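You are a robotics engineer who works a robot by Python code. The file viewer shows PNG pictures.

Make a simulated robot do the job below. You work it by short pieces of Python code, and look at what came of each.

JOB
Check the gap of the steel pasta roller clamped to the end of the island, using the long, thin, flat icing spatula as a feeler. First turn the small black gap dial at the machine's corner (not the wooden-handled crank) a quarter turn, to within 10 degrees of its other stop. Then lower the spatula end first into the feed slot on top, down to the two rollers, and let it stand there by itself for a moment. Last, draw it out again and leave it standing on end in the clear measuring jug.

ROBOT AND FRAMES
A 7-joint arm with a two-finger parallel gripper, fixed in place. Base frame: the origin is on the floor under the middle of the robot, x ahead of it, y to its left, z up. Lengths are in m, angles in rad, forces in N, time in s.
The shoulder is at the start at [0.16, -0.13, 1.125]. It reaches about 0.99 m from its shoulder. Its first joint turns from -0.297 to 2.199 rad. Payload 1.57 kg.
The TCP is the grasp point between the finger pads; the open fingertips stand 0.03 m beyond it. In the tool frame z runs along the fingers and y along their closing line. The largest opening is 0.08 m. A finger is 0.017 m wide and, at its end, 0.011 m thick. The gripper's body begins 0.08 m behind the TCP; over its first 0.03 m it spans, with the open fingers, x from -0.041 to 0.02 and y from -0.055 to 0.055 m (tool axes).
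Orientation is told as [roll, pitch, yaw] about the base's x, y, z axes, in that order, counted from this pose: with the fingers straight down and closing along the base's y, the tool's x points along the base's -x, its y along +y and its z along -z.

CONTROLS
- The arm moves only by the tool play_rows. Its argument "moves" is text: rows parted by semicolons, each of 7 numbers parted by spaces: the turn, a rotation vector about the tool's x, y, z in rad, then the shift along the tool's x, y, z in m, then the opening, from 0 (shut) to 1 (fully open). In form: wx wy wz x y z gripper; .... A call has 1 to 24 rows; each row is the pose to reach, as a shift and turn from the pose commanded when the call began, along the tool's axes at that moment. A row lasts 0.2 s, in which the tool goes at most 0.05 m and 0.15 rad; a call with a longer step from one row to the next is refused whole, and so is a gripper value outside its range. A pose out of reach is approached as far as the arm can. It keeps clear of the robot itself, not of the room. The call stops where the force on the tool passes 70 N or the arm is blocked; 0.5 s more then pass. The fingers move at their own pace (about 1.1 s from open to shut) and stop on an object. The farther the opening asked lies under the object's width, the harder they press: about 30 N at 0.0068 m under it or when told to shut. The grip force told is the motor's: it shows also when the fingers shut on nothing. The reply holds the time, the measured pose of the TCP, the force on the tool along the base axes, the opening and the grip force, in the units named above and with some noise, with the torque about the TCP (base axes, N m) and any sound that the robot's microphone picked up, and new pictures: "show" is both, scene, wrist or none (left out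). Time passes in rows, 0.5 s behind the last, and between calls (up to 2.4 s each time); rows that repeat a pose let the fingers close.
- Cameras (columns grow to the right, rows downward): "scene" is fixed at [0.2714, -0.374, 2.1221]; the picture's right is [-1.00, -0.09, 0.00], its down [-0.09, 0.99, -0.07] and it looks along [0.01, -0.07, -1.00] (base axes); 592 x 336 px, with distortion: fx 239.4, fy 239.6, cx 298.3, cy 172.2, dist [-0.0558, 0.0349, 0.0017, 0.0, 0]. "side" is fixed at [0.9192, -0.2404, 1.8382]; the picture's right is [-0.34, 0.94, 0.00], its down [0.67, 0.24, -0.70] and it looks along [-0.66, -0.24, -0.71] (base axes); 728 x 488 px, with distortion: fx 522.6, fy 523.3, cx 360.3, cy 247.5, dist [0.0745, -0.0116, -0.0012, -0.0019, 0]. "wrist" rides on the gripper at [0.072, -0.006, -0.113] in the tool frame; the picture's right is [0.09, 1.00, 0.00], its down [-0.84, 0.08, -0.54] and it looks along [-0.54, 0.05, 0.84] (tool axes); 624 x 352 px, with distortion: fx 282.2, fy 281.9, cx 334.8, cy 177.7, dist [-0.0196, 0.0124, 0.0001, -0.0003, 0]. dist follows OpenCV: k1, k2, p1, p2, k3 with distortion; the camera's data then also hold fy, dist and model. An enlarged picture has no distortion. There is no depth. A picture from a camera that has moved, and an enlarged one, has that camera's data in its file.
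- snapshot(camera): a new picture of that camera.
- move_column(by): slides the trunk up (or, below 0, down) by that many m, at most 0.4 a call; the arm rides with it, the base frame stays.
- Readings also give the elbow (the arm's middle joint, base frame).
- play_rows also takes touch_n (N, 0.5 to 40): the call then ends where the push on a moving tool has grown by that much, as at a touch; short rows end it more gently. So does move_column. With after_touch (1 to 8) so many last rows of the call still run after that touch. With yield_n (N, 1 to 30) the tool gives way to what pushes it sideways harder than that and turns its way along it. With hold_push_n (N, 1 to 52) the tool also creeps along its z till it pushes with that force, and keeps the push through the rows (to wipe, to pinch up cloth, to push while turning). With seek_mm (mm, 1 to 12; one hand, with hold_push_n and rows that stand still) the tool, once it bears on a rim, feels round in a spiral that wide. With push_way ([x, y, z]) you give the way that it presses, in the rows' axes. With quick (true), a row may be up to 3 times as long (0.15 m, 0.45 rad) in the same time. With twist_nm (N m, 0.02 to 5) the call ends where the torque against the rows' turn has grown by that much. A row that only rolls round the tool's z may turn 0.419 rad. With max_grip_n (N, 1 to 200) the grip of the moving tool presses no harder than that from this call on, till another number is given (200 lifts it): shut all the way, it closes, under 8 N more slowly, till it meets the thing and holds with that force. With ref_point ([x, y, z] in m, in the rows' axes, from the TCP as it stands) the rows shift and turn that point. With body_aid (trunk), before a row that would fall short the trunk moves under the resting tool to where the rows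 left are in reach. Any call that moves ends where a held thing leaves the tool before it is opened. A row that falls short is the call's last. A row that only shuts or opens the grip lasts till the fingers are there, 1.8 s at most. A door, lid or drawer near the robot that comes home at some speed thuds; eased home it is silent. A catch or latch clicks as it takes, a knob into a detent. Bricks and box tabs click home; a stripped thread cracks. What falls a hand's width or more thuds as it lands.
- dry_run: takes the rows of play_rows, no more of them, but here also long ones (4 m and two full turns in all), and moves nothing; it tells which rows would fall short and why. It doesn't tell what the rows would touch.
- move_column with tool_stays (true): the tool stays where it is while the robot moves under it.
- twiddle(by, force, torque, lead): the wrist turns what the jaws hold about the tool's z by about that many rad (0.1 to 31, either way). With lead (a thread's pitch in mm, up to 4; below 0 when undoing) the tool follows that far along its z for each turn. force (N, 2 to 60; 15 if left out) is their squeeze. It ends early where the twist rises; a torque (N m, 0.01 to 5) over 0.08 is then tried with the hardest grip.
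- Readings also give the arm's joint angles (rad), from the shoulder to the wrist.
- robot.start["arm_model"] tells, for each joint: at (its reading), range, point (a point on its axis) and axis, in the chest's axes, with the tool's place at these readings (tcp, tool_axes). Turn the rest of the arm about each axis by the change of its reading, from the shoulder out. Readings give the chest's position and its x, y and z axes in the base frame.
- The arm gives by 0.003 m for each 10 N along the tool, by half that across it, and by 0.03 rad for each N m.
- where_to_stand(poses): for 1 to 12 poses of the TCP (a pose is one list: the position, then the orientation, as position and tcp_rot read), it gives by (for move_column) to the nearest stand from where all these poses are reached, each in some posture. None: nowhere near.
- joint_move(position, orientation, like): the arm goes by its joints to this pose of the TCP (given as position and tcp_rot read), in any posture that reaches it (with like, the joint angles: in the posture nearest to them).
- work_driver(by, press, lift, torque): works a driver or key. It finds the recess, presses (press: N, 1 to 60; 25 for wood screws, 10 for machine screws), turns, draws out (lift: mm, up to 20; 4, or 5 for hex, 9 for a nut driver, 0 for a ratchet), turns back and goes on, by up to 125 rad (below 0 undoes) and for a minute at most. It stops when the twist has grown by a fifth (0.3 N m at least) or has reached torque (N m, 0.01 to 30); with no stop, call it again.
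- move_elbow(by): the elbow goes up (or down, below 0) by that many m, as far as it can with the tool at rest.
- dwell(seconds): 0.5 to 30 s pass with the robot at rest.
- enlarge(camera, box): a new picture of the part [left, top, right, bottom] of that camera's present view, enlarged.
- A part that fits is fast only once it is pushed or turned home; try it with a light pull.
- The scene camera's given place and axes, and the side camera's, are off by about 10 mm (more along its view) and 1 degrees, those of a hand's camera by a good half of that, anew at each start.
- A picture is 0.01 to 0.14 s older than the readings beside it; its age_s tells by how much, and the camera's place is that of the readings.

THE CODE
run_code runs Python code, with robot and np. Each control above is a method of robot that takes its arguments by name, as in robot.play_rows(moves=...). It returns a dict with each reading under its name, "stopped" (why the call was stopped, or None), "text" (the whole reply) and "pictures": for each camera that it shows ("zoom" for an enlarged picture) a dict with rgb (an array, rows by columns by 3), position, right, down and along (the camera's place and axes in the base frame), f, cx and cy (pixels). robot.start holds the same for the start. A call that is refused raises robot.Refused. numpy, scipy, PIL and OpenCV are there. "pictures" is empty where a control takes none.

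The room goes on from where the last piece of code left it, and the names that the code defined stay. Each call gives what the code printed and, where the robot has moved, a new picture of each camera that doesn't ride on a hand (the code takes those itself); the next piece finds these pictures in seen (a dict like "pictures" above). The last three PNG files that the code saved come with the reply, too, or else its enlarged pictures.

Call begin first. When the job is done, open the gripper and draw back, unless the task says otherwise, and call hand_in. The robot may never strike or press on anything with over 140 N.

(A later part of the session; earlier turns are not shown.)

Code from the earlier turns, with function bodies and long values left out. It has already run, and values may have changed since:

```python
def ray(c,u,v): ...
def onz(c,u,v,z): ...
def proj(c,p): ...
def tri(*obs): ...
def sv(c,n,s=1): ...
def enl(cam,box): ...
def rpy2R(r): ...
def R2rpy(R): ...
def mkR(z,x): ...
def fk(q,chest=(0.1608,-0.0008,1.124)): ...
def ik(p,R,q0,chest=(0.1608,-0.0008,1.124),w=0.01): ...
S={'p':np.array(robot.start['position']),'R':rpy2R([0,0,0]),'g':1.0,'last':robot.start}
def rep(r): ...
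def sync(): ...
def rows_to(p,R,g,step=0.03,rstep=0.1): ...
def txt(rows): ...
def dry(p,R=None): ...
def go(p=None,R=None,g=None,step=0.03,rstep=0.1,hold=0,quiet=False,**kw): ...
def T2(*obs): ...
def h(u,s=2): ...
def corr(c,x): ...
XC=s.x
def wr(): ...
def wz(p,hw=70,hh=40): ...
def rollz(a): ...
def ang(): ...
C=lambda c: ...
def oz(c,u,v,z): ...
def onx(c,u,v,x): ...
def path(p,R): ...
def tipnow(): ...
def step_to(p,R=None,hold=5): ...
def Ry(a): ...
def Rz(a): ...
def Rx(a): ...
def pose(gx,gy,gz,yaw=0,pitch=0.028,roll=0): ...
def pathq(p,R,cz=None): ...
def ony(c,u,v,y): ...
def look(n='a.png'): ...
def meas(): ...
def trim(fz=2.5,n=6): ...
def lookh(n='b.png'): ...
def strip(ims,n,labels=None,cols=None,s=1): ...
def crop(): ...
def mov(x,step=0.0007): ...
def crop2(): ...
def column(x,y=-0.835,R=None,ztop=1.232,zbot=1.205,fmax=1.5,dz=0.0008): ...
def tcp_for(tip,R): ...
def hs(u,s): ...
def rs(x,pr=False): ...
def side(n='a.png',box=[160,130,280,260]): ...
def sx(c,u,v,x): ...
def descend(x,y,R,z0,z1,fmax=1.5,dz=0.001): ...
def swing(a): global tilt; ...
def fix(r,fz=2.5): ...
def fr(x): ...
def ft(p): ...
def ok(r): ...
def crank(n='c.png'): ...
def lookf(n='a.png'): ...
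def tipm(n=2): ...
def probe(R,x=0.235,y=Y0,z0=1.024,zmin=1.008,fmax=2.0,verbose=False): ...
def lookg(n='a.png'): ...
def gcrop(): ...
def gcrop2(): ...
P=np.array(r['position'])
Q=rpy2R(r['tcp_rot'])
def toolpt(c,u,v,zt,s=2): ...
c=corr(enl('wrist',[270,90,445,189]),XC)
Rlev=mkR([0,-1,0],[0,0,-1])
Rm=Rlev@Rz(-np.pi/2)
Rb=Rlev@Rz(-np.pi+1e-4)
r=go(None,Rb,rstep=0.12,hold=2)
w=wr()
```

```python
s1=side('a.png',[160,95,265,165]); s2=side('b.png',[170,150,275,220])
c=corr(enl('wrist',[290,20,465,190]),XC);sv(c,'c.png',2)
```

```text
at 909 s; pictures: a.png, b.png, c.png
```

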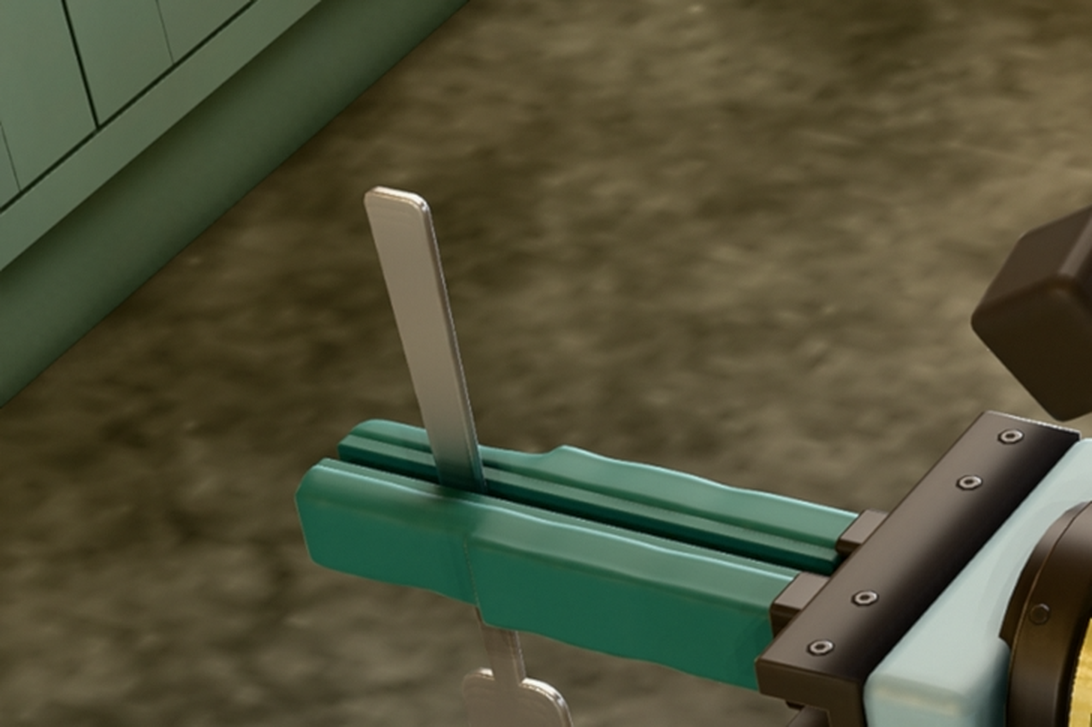

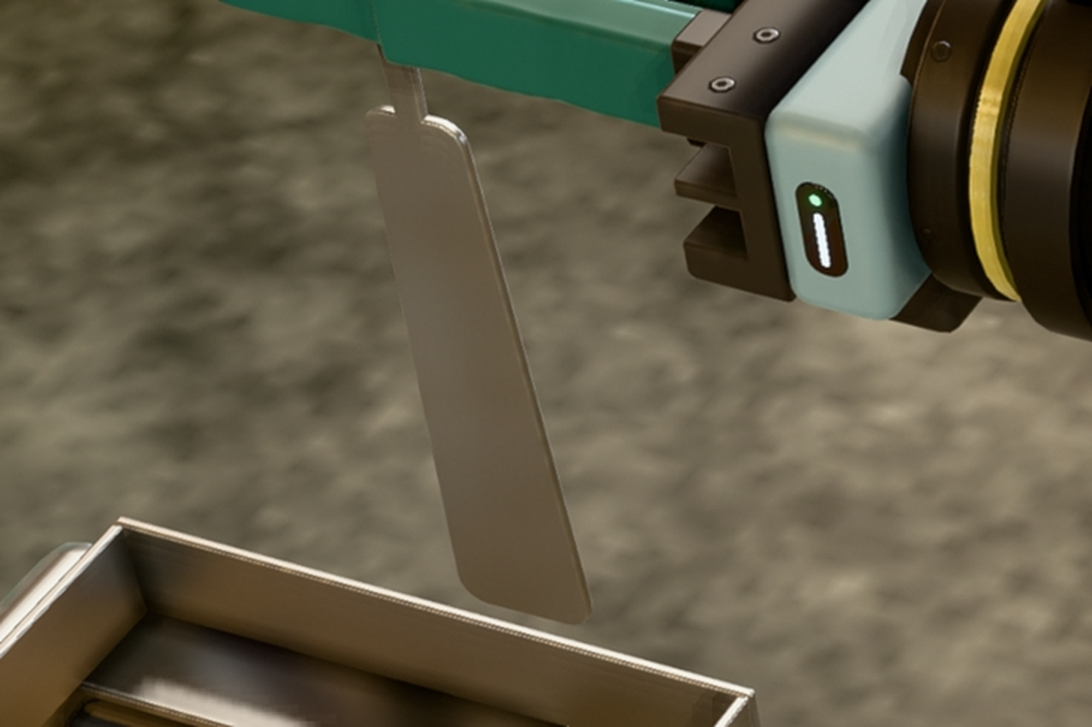

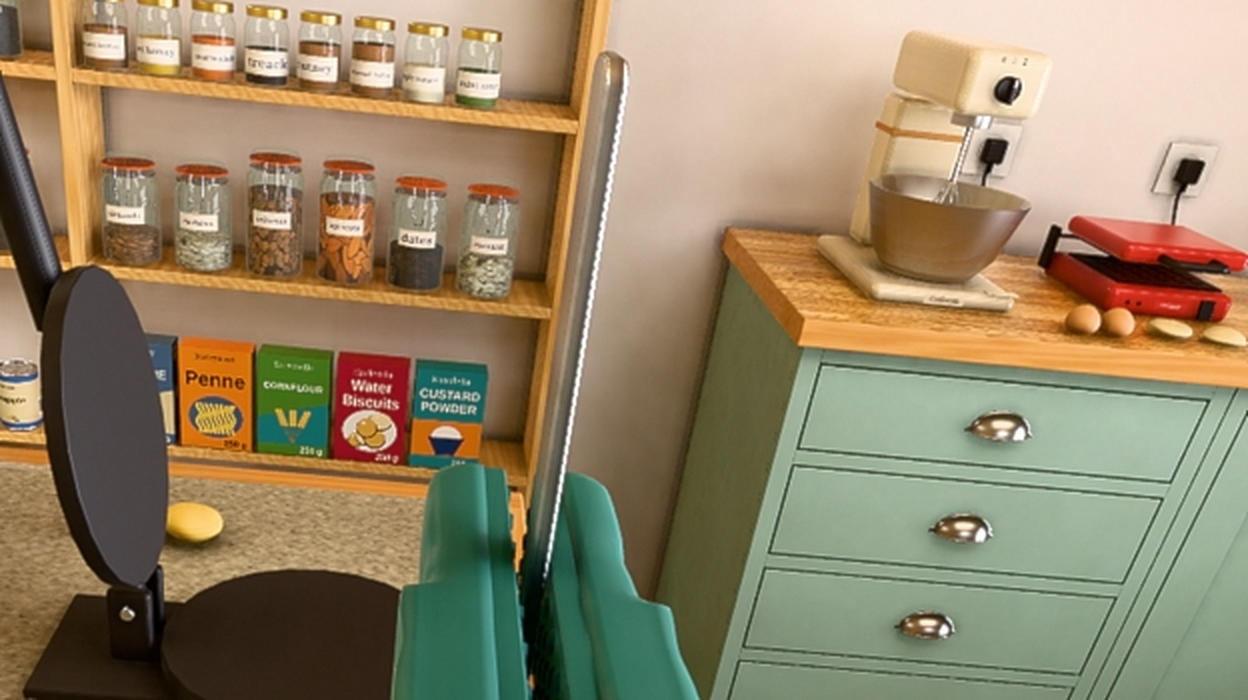

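```python
r=S['last'];P=np.array(r['position']);Q=rpy2R(r['tcp_rot'])
xp=P[0]
pts={'top C':(s1,396,195),'top L':(s1,365,205),'top R':(s1,422,215),'neck':(s2,407,118),'tip L':(s2,458,570),'tip R':(s2,585,600),'tip C':(s2,527,612),'tip a':(s2,485,601),'tip b':(s2,570,623),
 'fingertip top':(s1,335,455)}
V={k:sx(c_,u,v,xp) for k,(c_,u,v) in pts.items()}
for k in V: print(k,np.round(V[k],4),np.round(Q.T@(V[k]-P),4))
for u,v in [(612,70),(580,300),(545,540)]: print(toolpt(c,u,v,-0.002))
```

```text
top C [ 0.2366 -0.7928  1.3293] [ 0.0607 -0.0001  0.0067]
top L [ 0.2366 -0.7997  1.3259] [ 0.0573 -0.      0.0136]
top R [ 0.2366 -0.7883  1.3265] [ 0.0579 -0.0001  0.0023]
neck [ 0.2366 -0.7929  1.2287] [-0.0399  0.0001  0.0068]
tip L [ 0.2366 -0.8052  1.1167] [-0.1519  0.0004  0.019 ]
tip R [ 0.2366 -0.7763  1.118 ] [-0.1506  0.0002 -0.0098]
tip C [ 0.2366 -0.7908  1.1103] [-0.1583  0.0003  0.0047]
tip a [ 0.2366 -0.8004  1.1102] [-0.1584  0.0004  0.0142]
tip b [ 0.2366 -0.7811  1.1105] [-0.1581  0.0003 -0.0051]
fingertip top [ 0.2366 -0.8187  1.2712] [0.0026 0.0002 0.0326]
[ 0.0637  0.0006 -0.002 ]
[ 0.0417  0.0009 -0.002 ]
[ 0.0131  0.001  -0.002 ]
at 909 s; pictures: none, as the robot has not moved
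```

```python
TIP=np.array([-0.154,0.0,0.001]);TOP=np.array([0.064,0,0.003]);dvec=(TIP-TOP)/np.linalg.norm(TIP-TOP)
Rb=Rx(np.radians(-0.5))@mkR([0,-1,0],[0,0,1])
r=go(tcp_for([0.235,-0.85,1.09],Rb),Rb,step=0.02,quiet=True)
r=go(tcp_for([0.235,-0.85,1.036],Rb),Rb,step=0.008,hold=3,touch_n=4)
s=side('c.png',[150,130,300,260])
ob=probe(Rb,y=-0.85,z0=1.034,fmax=1.2,verbose=True)
s=side('b.png',[150,130,300,260])
```

```text
t 913.7 pos [0.2343, -0.8448, 1.1886] rpy [-2.758, 1.561, -1.182] F [0.2, 0.7, -0.8] T [-0.01, 0.0, 0.01] w 0.0029 gf 30.0 stop None
  q [0.716, 0.983, -0.981, 1.943, 0.148, -0.967, -2.454] elb [0.4018, -0.3828, 1.4017] chest [0.1604, -0.0013, 1.1943]
   {'mean force': [-0.45, -0.12, -0.24], "joints allow a turn about the tool's z of": [6.283, -1.92]}
0.235 1.033 [ 0.2352 -0.8466  1.033 ] [-0.4   0.11 -0.4 ]
0.235 1.032 [ 0.2361 -0.8475  1.0308] [ 0.04 -0.26 -0.51]
0.235 1.031 [ 0.2357 -0.8471  1.0296] [ 0.21 -0.06 -0.62]
0.235 1.03 [ 0.2354 -0.8462  1.0295] [-0.32  0.04 -0.29]
0.235 1.029 [ 0.2348 -0.8456  1.0279] [-0.09  0.17 -0.44]
0.235 1.028 [ 0.2357 -0.8475  1.027 ] [ 0.12 -0.29 -0.48]
0.235 1.027 [ 0.2364 -0.8467  1.0268] [ 0.24 -0.2  -0.17]
0.235 1.026 [ 0.2352 -0.8456  1.024 ] [ 0.18  0.12 -0.63]
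0.235 1.025 [ 0.2356 -0.8452  1.024 ] [ 0.02  0.21 -0.45]
0.235 1.024 [ 0.2357 -0.846   1.0232] [-0.43  0.13 -0.36]
0.2347 1.023 [ 0.2352 -0.847   1.0243] [-0.96 -0.04 -0.28]
0.234 1.022 [ 0.2344 -0.8464  1.0217] [-0.34  0.11 -0.7 ]
0.234 1.021 [ 0.2344 -0.8462  1.0214] [-0.66  1.1   2.43]
at 926 s; pictures: scene, side, c.png, b.png
```

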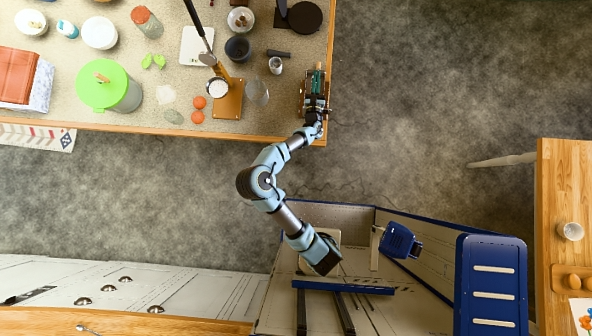

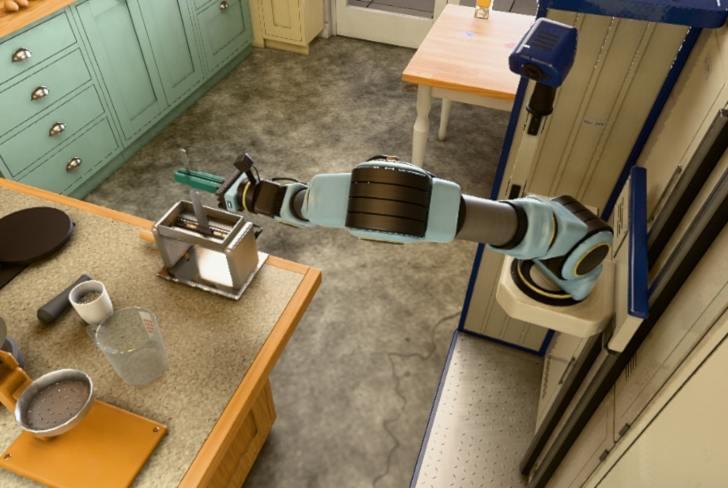

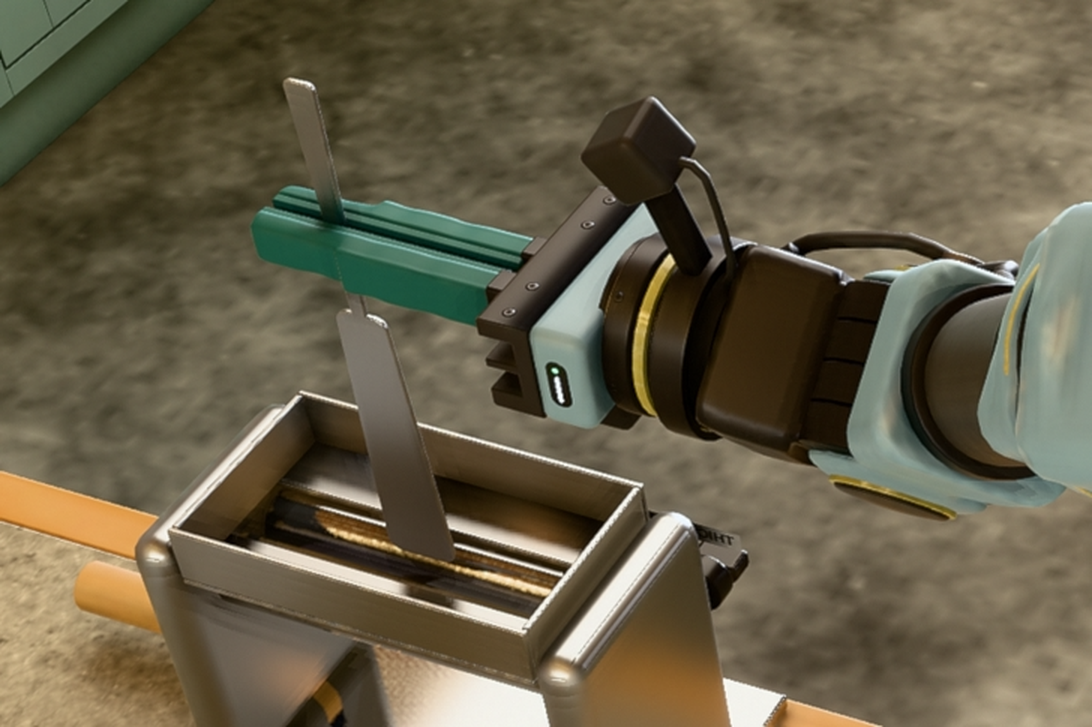

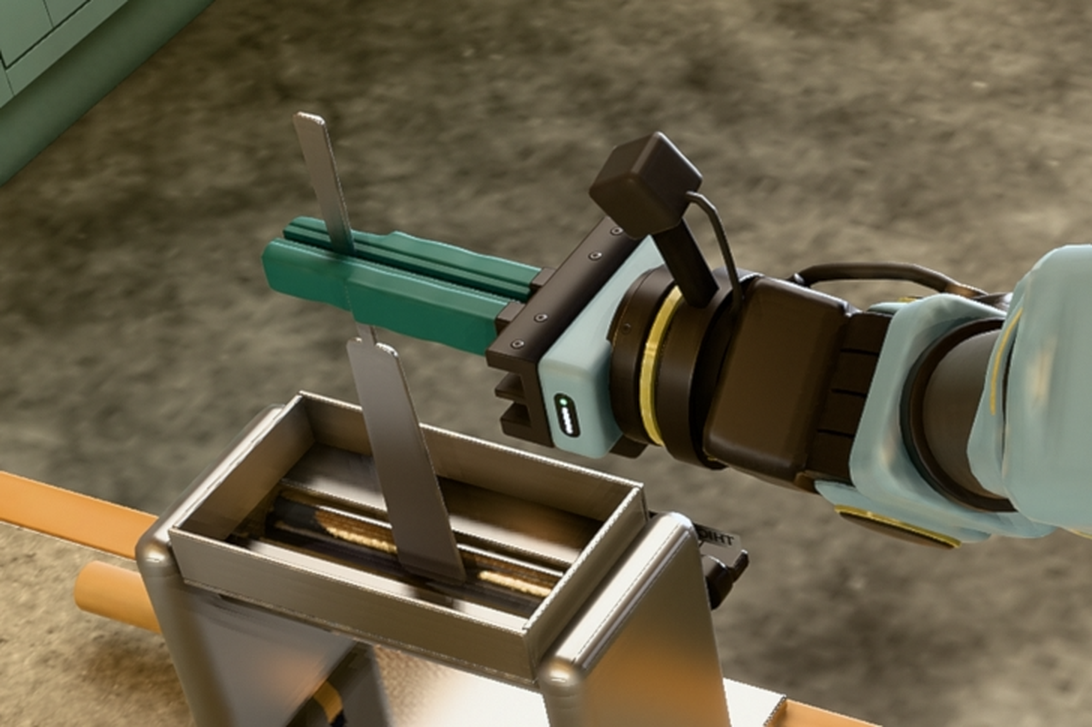

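```python
r=go(tcp_for([0.2337,-0.85,1.0216],Rb),Rb,step=0.002,hold=4,quiet=True);print(tipnow(),r['mean force'],r['torque'])
def hcrop():
    c=enl('wrist',[290,20,465,190]);return c['rgb'][0:352,200:380]
ims=[hcrop()];labs=['shut']
r=go(g=0.0095/0.08,hold=4,quiet=True);print(r['grip_width'],r['mean force'],r['torque'],r['position'])
ims.append(hcrop());labs.append('open')
robot.dwell(seconds=1.5)
ims.append(hcrop());labs.append('later')
strip(ims,'a.png',labs,3,2)
s=side('b.png',[150,130,300,260])
```

```text
[ 0.2346 -0.8464  1.0214] [-0.58, 0.37, 2.49] [0.05, 0.09, 0.02]
0.01 [-0.29, 0.27, 0.36] [0.01, 0.02, 0.04] [0.235, -0.8446, 1.1748]
at 930 s; pictures: scene, side, a.png, b.png
```

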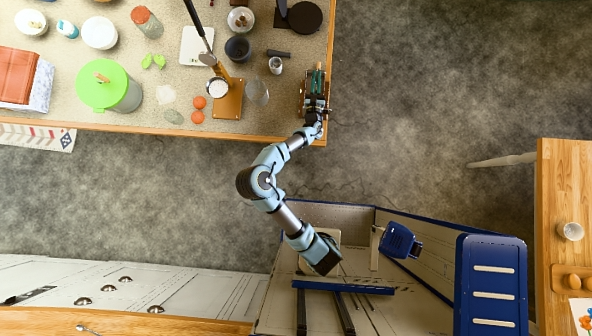

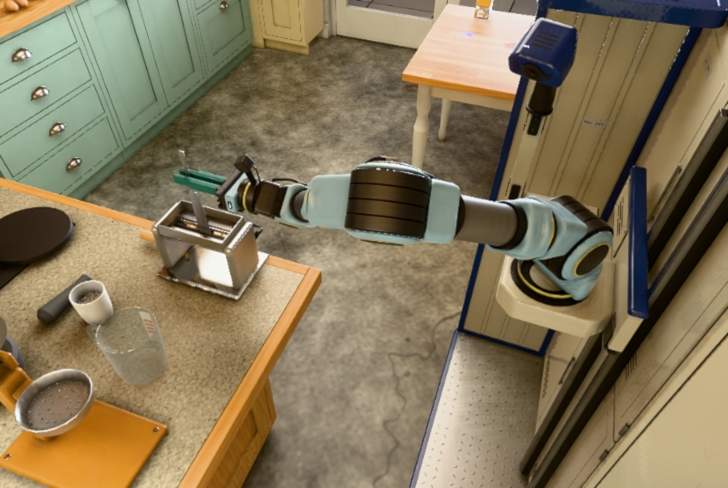

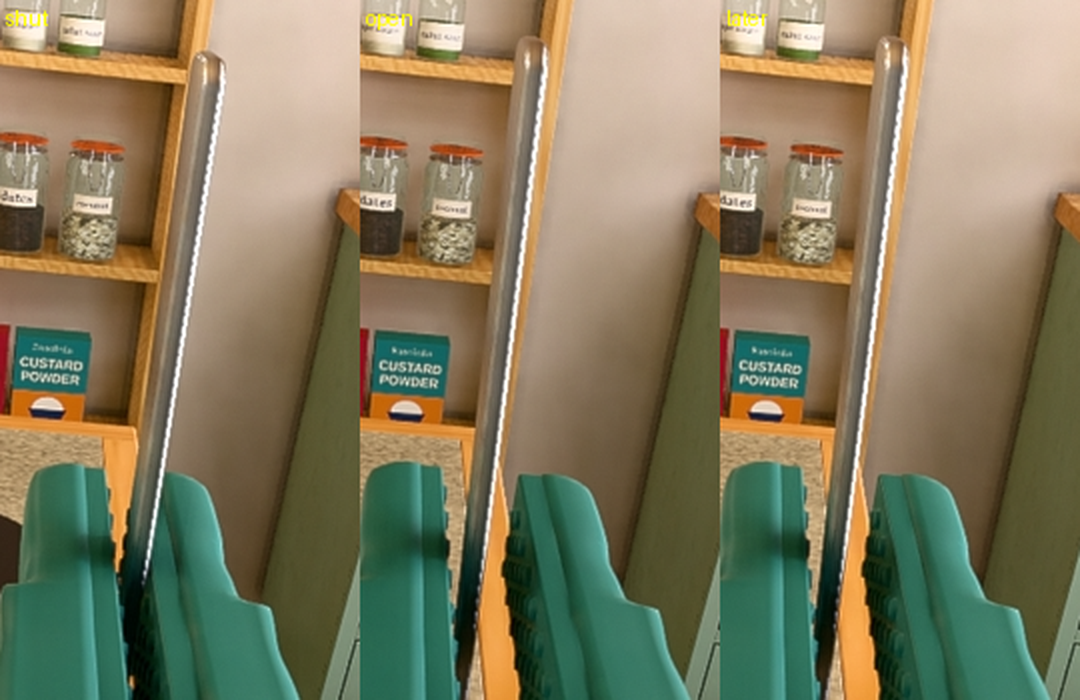

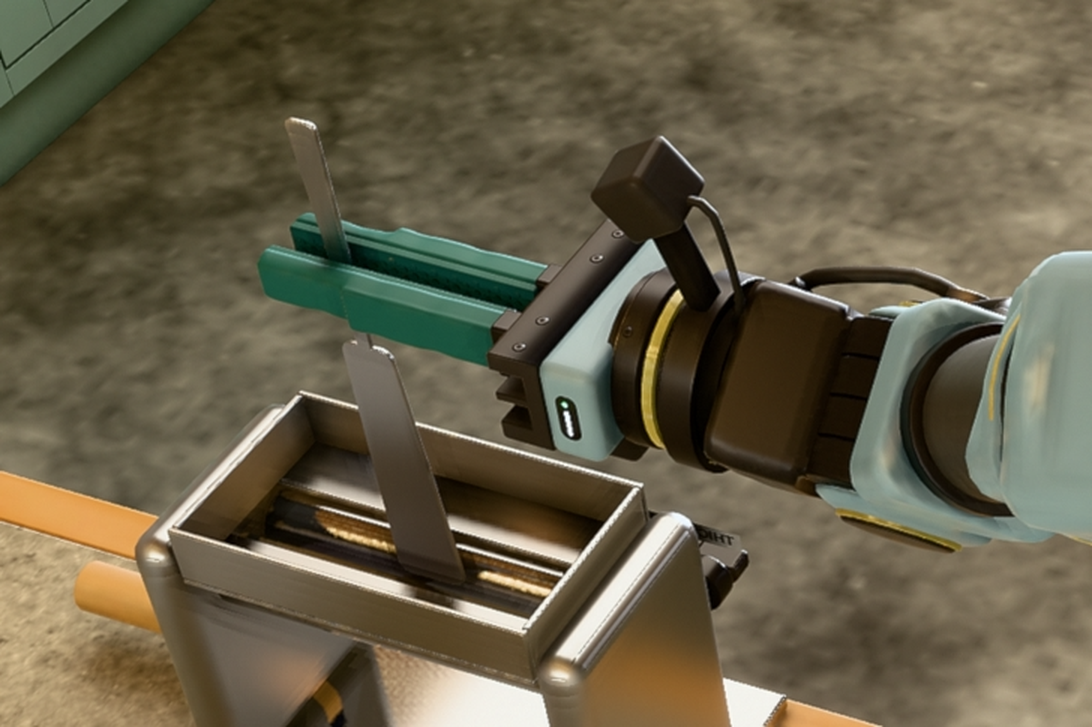

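```python
P0=S['p'].copy();print(P0)
def hc(): 
    c=enl('wrist',[290,20,465,190]);return c['rgb'][0:352,230:350]
ims=[];labs=[]
for dx in [-0.0015,0.0,-0.0027,-0.0012,-0.0039,-0.0024,-0.0051,-0.0036]:
    r=go(P0+[dx,0,0],step=0.0006,hold=3,quiet=True)
    ims.append(hc());labs.append('%.1f/%.4f'%(dx*1000,r['position'][0]))
strip(ims,'a.png',labs,8,1.5)
s=side('b.png',[150,130,300,260])
```

```text
[ 0.2337 -0.8477  1.1756]
at 942 s; pictures: scene, side, a.png, b.png
```

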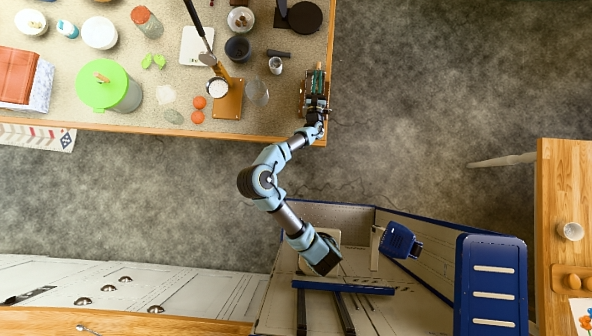

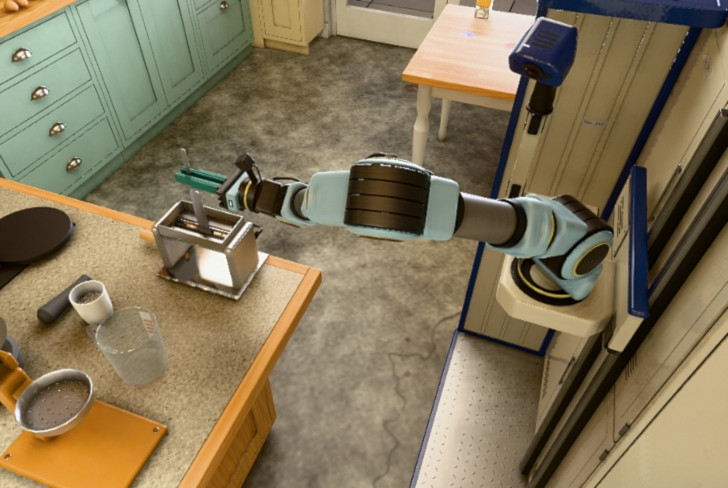

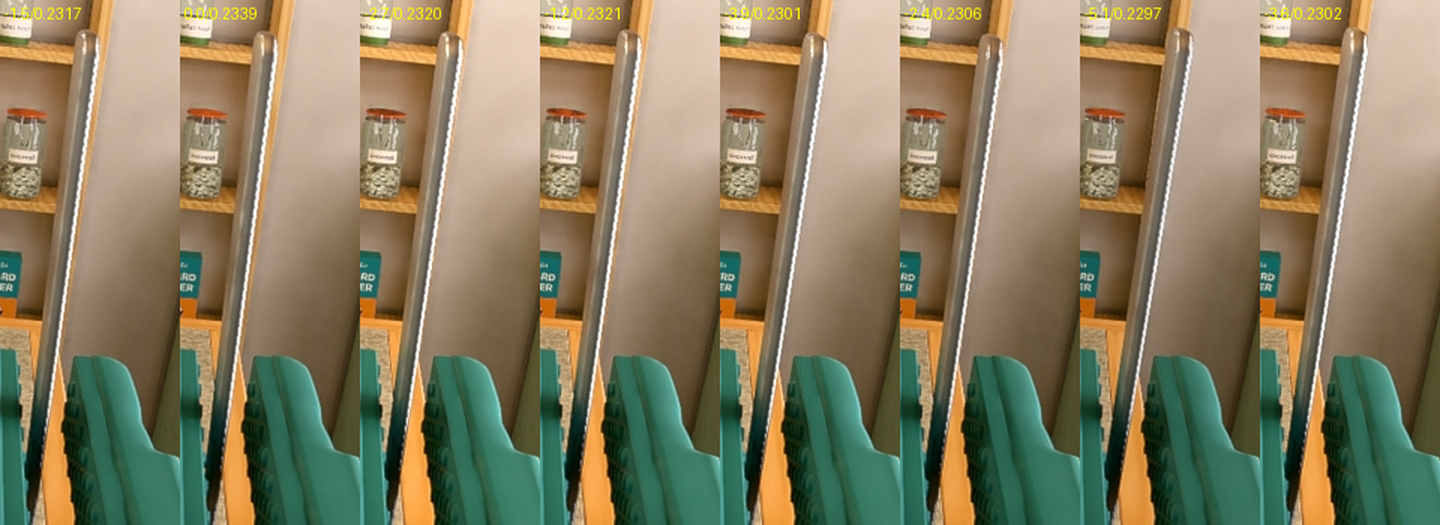

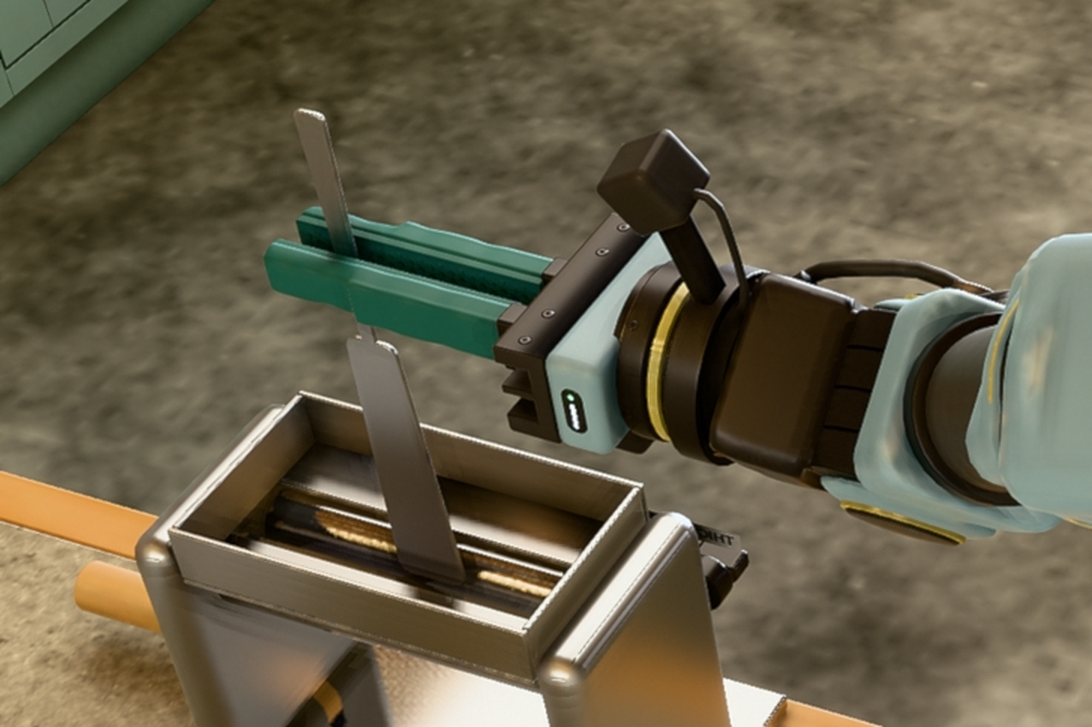

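```python
ims=[];labs=[]
for dx in [-0.0060,-0.0042,-0.0070,-0.0052,-0.0080,-0.0062,-0.0090,-0.0072]:
    r=go(P0+[dx,0,0],step=0.0006,hold=3,quiet=True)
    ims.append(hc());labs.append('%.1f/%.4f'%(dx*1000,r['position'][0]))
strip(ims,'a.png',labs,8,1.5)
s=side('b.png',[150,130,300,260])
```

```text
at 954 s; pictures: scene, side, a.png, b.png
```

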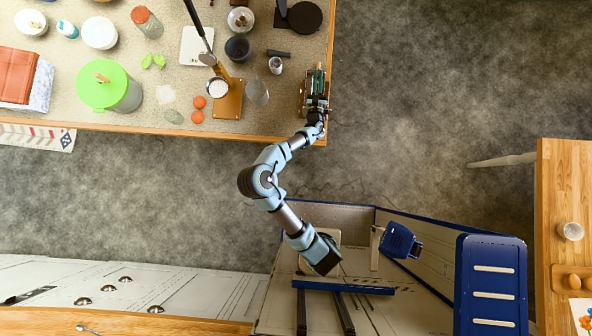

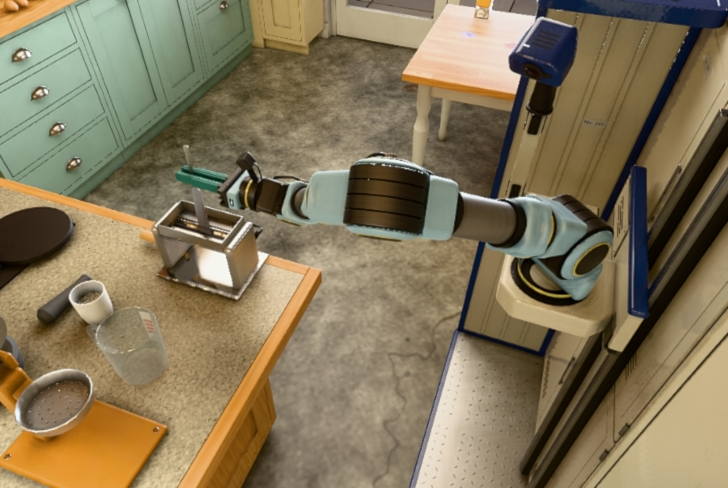

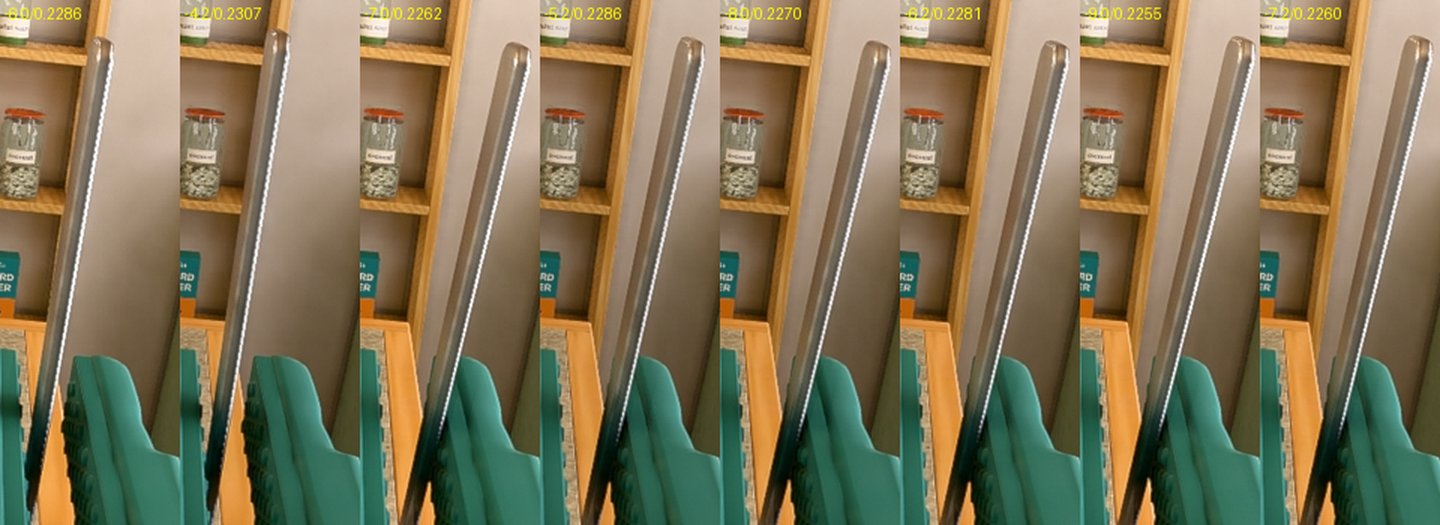

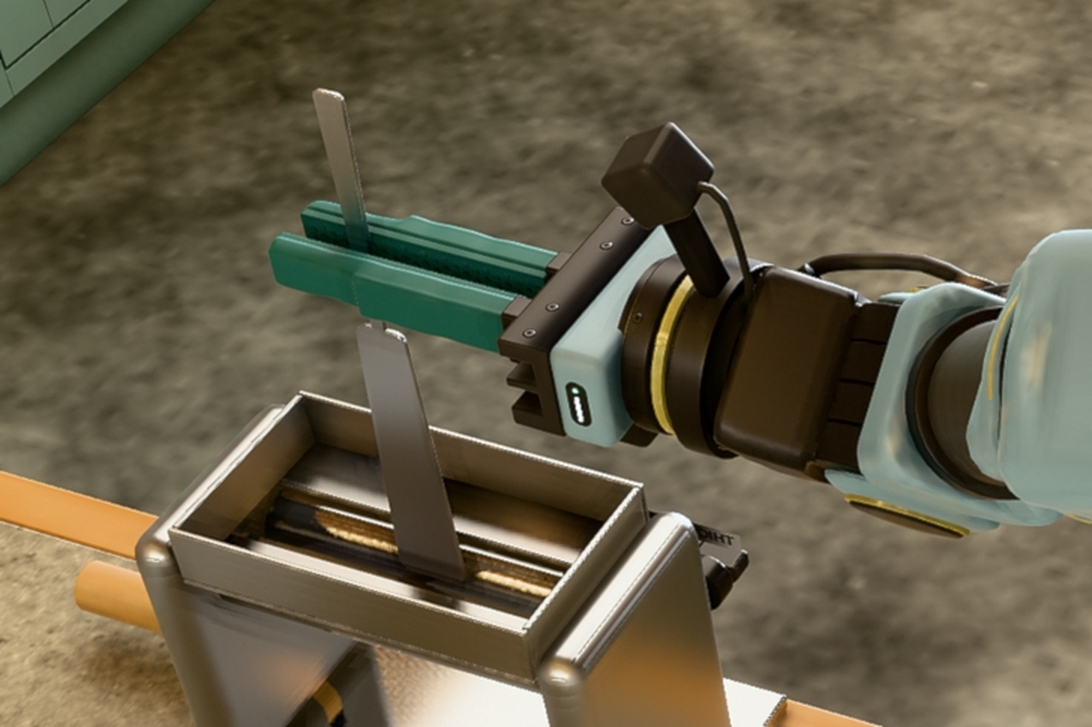

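```python
def utop(im):
    g=im[70:170,35:120].astype(float).min(2)
    from scipy.ndimage import uniform_filter1d,median_filter
    hp=g-median_filter(g,size=(1,15))
    u=hp.argmax(1)+35+ (np.arange(70,170)-120)*0.13
    return float(np.median(u))
print([round(utop(i),1) for i in ims])
UL,UR=61,93
def trial(xc,sgn):
    # sgn=+1: push toward +x with the -x finger
    r=go([xc-sgn*0.0012,P0[1],P0[2]],step=0.001,hold=1,quiet=True)
    r=go([xc,P0[1],P0[2]],step=0.0003,hold=3,quiet=True);xm=r['position'][0];i1=hc()
    r=go([xc-sgn*0.0022,P0[1],P0[2]],step=0.0011,hold=4,quiet=True);xb=r['position'][0];i2=hc()
    return xm,utop(i1),xb,utop(i2),i2
log=[];ims2=[]
for xc in [0.2320,0.2325,0.2330,0.2335,0.2340,0.2345,0.2350]:
    xm,u1,xb,u2,im=trial(xc,+1);print(round(xc,4),xm,round(u1,1),xb,round(u2,1));ims2.append(im)
    if u2<86: break
strip(ims2,'a.png',None,len(ims2),1.5)
```

```text
[60.4, 58.1, 93.8, 90.2, 93.3, 92.6, 94.9, 93.8]
0.232 0.2334 52.5 0.231 55.0
at 959 s; pictures: scene, side, a.png
```

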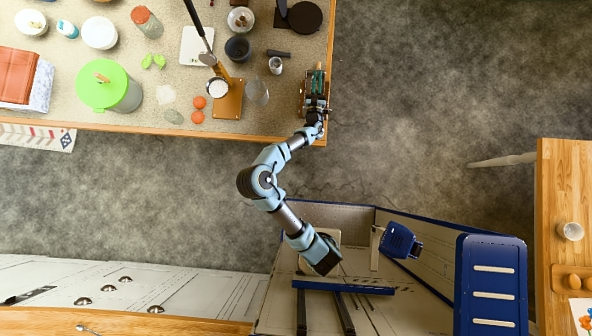

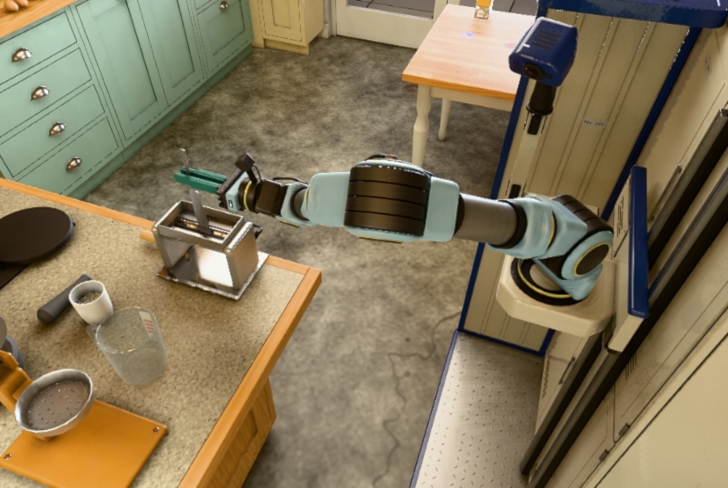

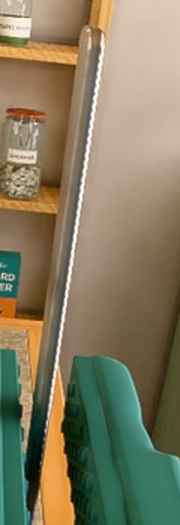

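```python
state=-1  # -1: leans on +x finger (push toward -x), +1: leans on -x finger
cur={-1:0.2286,+1:0.2300}
for k in range(14):
    xc=cur[state]
    xm,u1,xb,u2,im=trial(xc,state)
    cls='L' if u2<66 else ('R' if u2>86 else 'FREE')
    print(state,round(xc,4),'meas',xm,round(u1,1),'back',xb,round(u2,1),cls)
    if cls=='FREE': break
    new=-1 if cls=='L' else +1
    if new==state: cur[state]+=state*0.0003
    else: cur[state]-=state*0.0005; state=new
strip([im],'a.png',None,1,1.5)
s=side('b.png',[150,130,300,260])
```

```text
-1 0.2286 meas 0.2292 59.1 back 0.2301 54.4 L
-1 0.2283 meas 0.2287 59.5 back 0.2297 55.2 L
-1 0.228 meas 0.2289 59.5 back 0.2304 55.7 L
-1 0.2277 meas 0.2281 59.7 back 0.2306 56.2 L
-1 0.2274 meas 0.2266 60.0 back 0.2294 57.3 L
-1 0.2271 meas 0.227 92.8 back 0.2292 90.7 R
1 0.23 meas 0.2307 56.0 back 0.2279 60.5 L
-1 0.2276 meas 0.2274 60.2 back 0.2304 57.0 L
-1 0.2273 meas 0.2275 61.3 back 0.2301 56.9 L
-1 0.227 meas 0.2283 60.3 back 0.2293 57.2 L
-1 0.2267 meas 0.2276 92.8 back 0.2281 90.9 R
1 0.2295 meas 0.2311 56.7 back 0.229 60.8 L
-1 0.2272 meas 0.2275 61.5 back 0.2295 56.7 L
-1 0.2269 meas 0.2281 60.3 back 0.2291 57.8 L
at 1014 s; pictures: scene, side, a.png, b.png
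```

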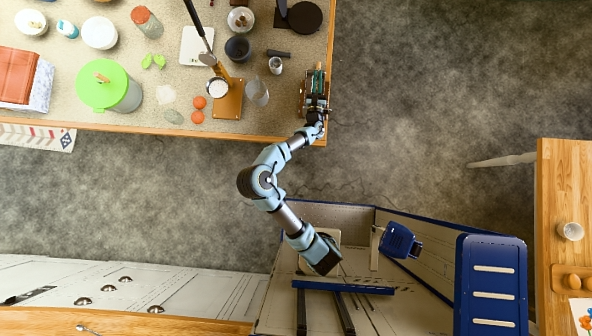

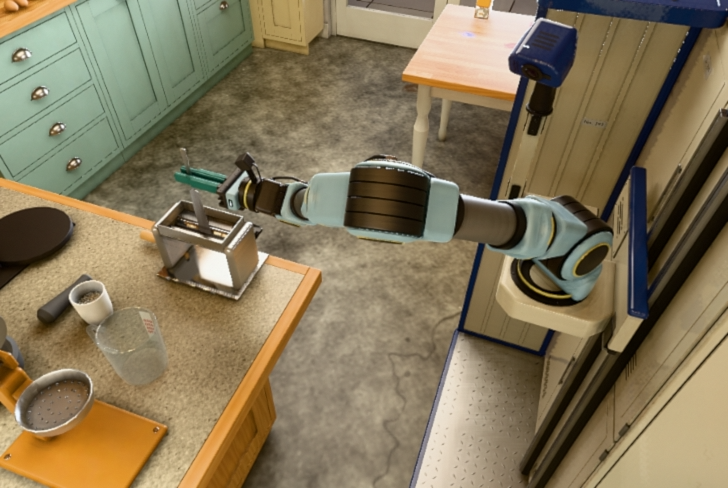

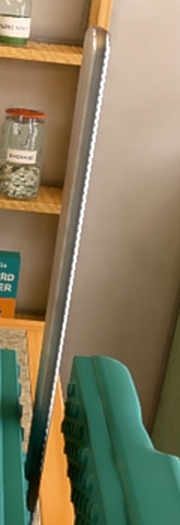

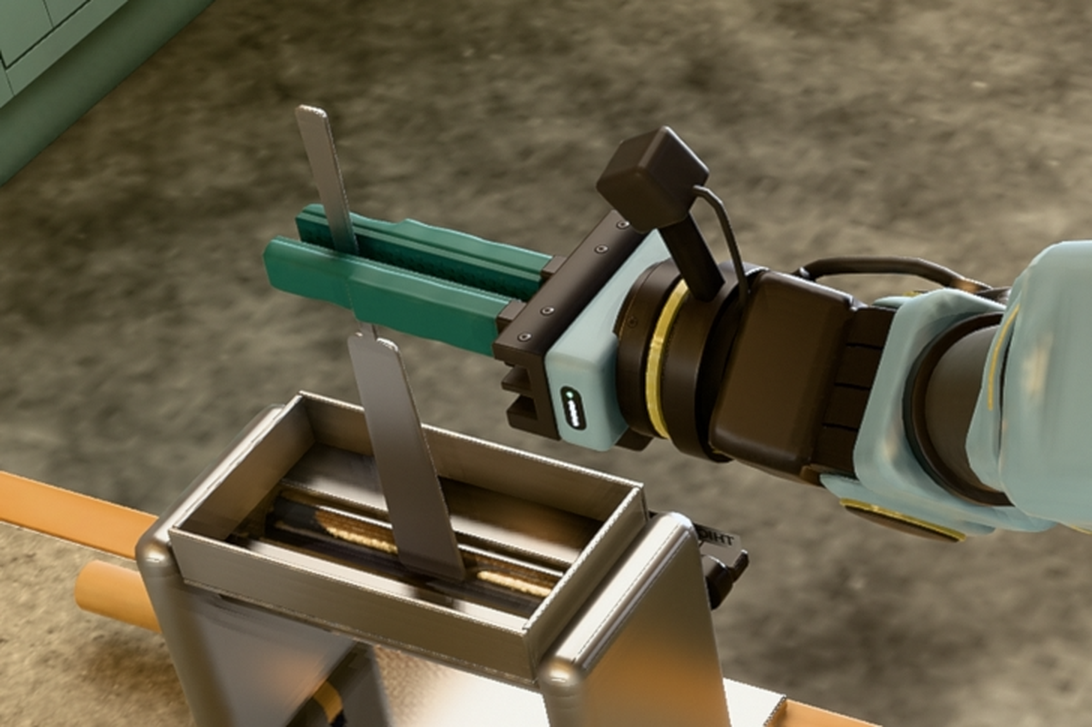

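```python
r=go([0.2325,P0[1],P0[2]],step=0.001,hold=2,quiet=True)
r=go(g=0.0,hold=3)
r=go(S['p']+[0.001,0,0.02],step=0.005,hold=2)
r=S['last'];P=np.array(r['position']);Q=rpy2R(r['tcp_rot'])
s1=side('a.png',[150,120,285,210]); s2=side('b.png',[170,175,275,245])
```

```text
t 1016.6 pos [0.2337, -0.8431, 1.1755] rpy [3.057, 1.561, -1.652] F [-0.2, -0.1, 0.0] T [-0.01, -0.03, 0.0] w 0.0029 gf 29.5 stop None
  q [0.728, 1.012, -0.963, 1.943, 0.171, -0.995, -2.459] elb [0.4025, -0.3889, 1.391] chest [0.1605, 0.0008, 1.1949]
   {'mean force': [0.11, -0.09, -0.19], "joints allow a turn about the tool's z of": [6.283, -1.745]}
t 1018.1 pos [0.2335, -0.8463, 1.1952] rpy [2.989, 1.561, -1.723] F [0.2, -0.5, 0.2] T [0.0, -0.03, -0.03] w 0.0029 gf 30.1 stop None
  q [0.714, 0.974, -0.986, 1.943, 0.141, -0.963, -2.457] elb [0.3976, -0.3826, 1.4056] chest [0.1605, 0.0008, 1.1949]
   {'mean force': [-0.09, 0.24, -0.55], "joints allow a turn about the tool's z of": [6.283, -1.92]}
at 1018 s; pictures: scene, side, a.png, b.png
```

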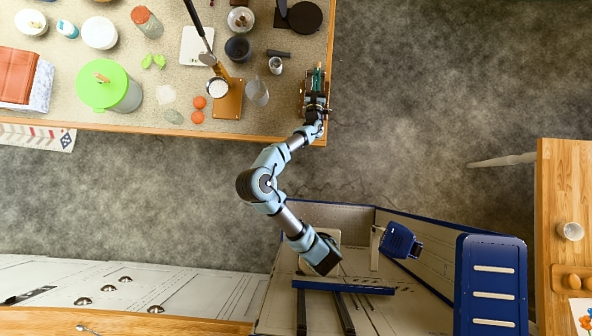

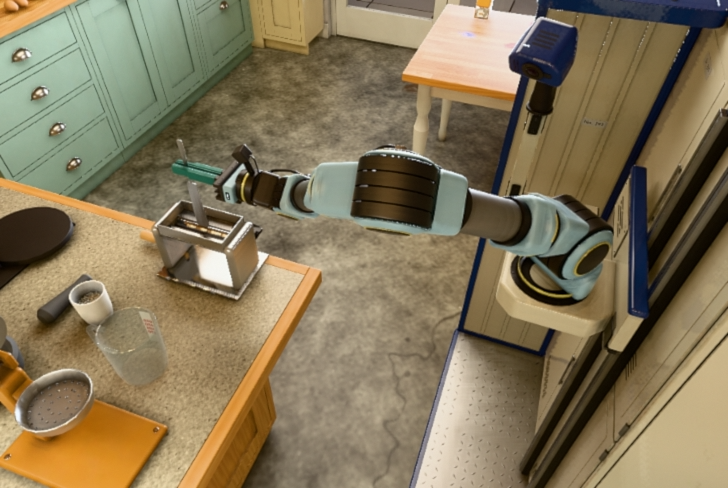

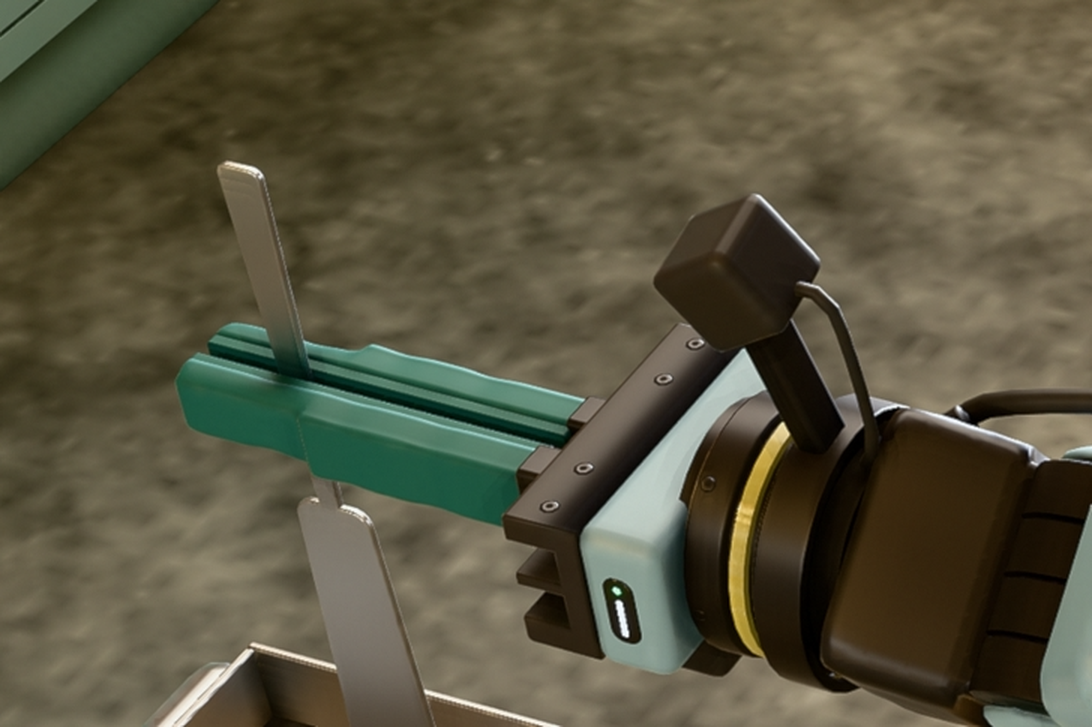

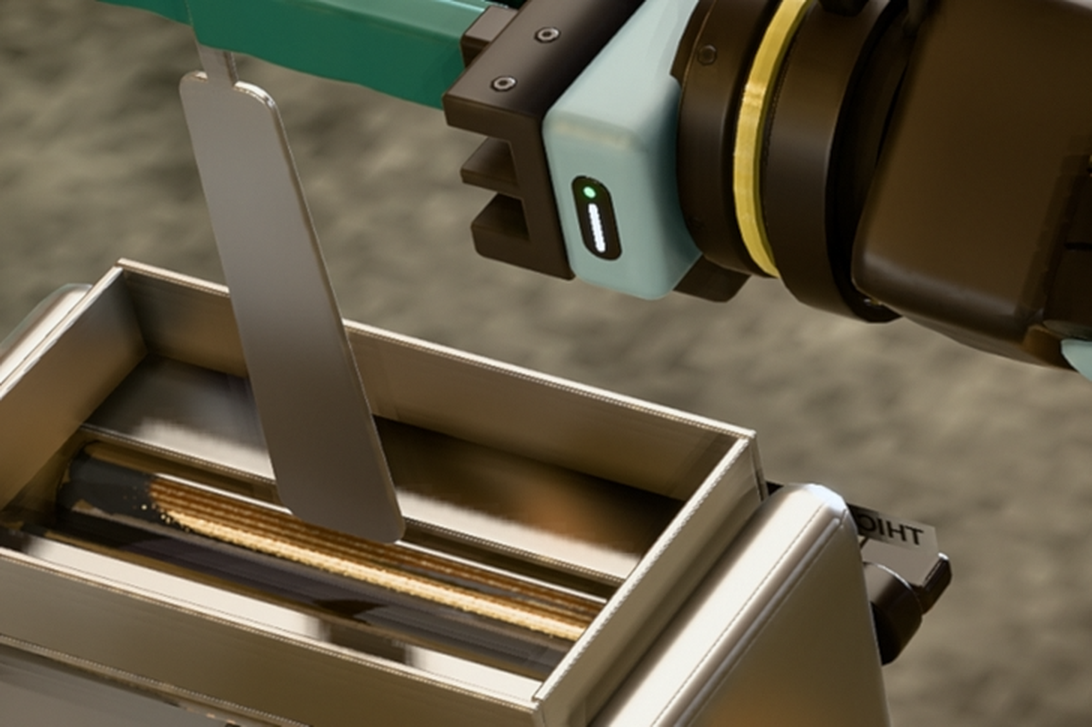

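```python
Rb2=Ry(np.radians(-1.2))@Rx(np.radians(-13.5))@Rb
r=go(tcp_for([0.2343,-0.825,1.042],Rb2),Rb2,step=0.008,rstep=0.04,hold=2)
r=go(tcp_for([0.2343,-0.812,1.029],Rb2),Rb2,step=0.004,hold=3,quiet=True);print(tipnow(),r['mean force'])
for y in np.arange(-0.808,-0.792,0.001):
    r=go(tcp_for([0.2343,y,1.0285],Rb2),Rb2,step=0.003,hold=4,quiet=True);print(round(y,4),tipnow(),r['mean force'],r['torque'])
    if r['mean force'][1]<-0.7 or r['torque'][0]<-0.08: break
yw=y
s=side('b.png',[170,130,320,260])
```

```text
t 1020.3 pos [0.2329, -0.7836, 1.1916] rpy [-3.071, 1.325, -1.5] F [-0.6, 0.4, 0.0] T [0.0, 0.01, 0.03] w 0.0029 gf 30.1 stop None
  q [0.658, 1.063, -0.962, 2.112, 0.401, -1.318, -2.461] elb [0.4244, -0.3788, 1.3723] chest [0.1605, 0.0008, 1.1951]
   {'mean force': [0.11, 0.17, 0.02], "joints allow a turn about the tool's z of": [6.283, -1.571]}
[ 0.2351 -0.8086  1.03  ] [0.27, 0.11, -0.37]
-0.808 [ 0.2338 -0.805   1.0279] [0.22, 0.02, -0.52] [0.03, 0.01, 0.03]
-0.807 [ 0.235  -0.8032  1.0287] [-0.45, -0.05, -0.83] [0.0, 0.04, -0.02]
-0.806 [ 0.2353 -0.8029  1.0288] [0.03, 0.33, -0.66] [-0.01, 0.04, 0.0]
-0.805 [ 0.2344 -0.8016  1.0294] [-0.14, -0.03, -0.69] [0.01, 0.0, -0.02]
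-0.804 [ 0.2336 -0.8002  1.029 ] [0.05, -0.41, -0.57] [0.02, -0.01, -0.01]
-0.803 [ 0.2347 -0.7992  1.0287] [-0.5, -0.01, -0.46] [0.01, 0.03, 0.01]
-0.802 [ 0.2347 -0.799   1.0287] [0.14, -0.32, -0.52] [0.03, 0.0, 0.04]
-0.801 [ 0.2342 -0.7972  1.0284] [0.03, -0.07, -0.27] [0.0, 0.0, 0.02]
-0.8 [ 0.2344 -0.7975  1.0284] [-0.04, -0.13, -0.38] [0.0, -0.01, -0.01]
-0.799 [ 0.2348 -0.7971  1.0285] [0.04, -0.21, -0.28] [0.01, -0.01, 0.01]
-0.798 [ 0.2355 -0.7962  1.0284] [0.28, -0.71, 0.1] [-0.06, 0.0, 0.0]
at 1034 s; pictures: scene, side, b.png
```

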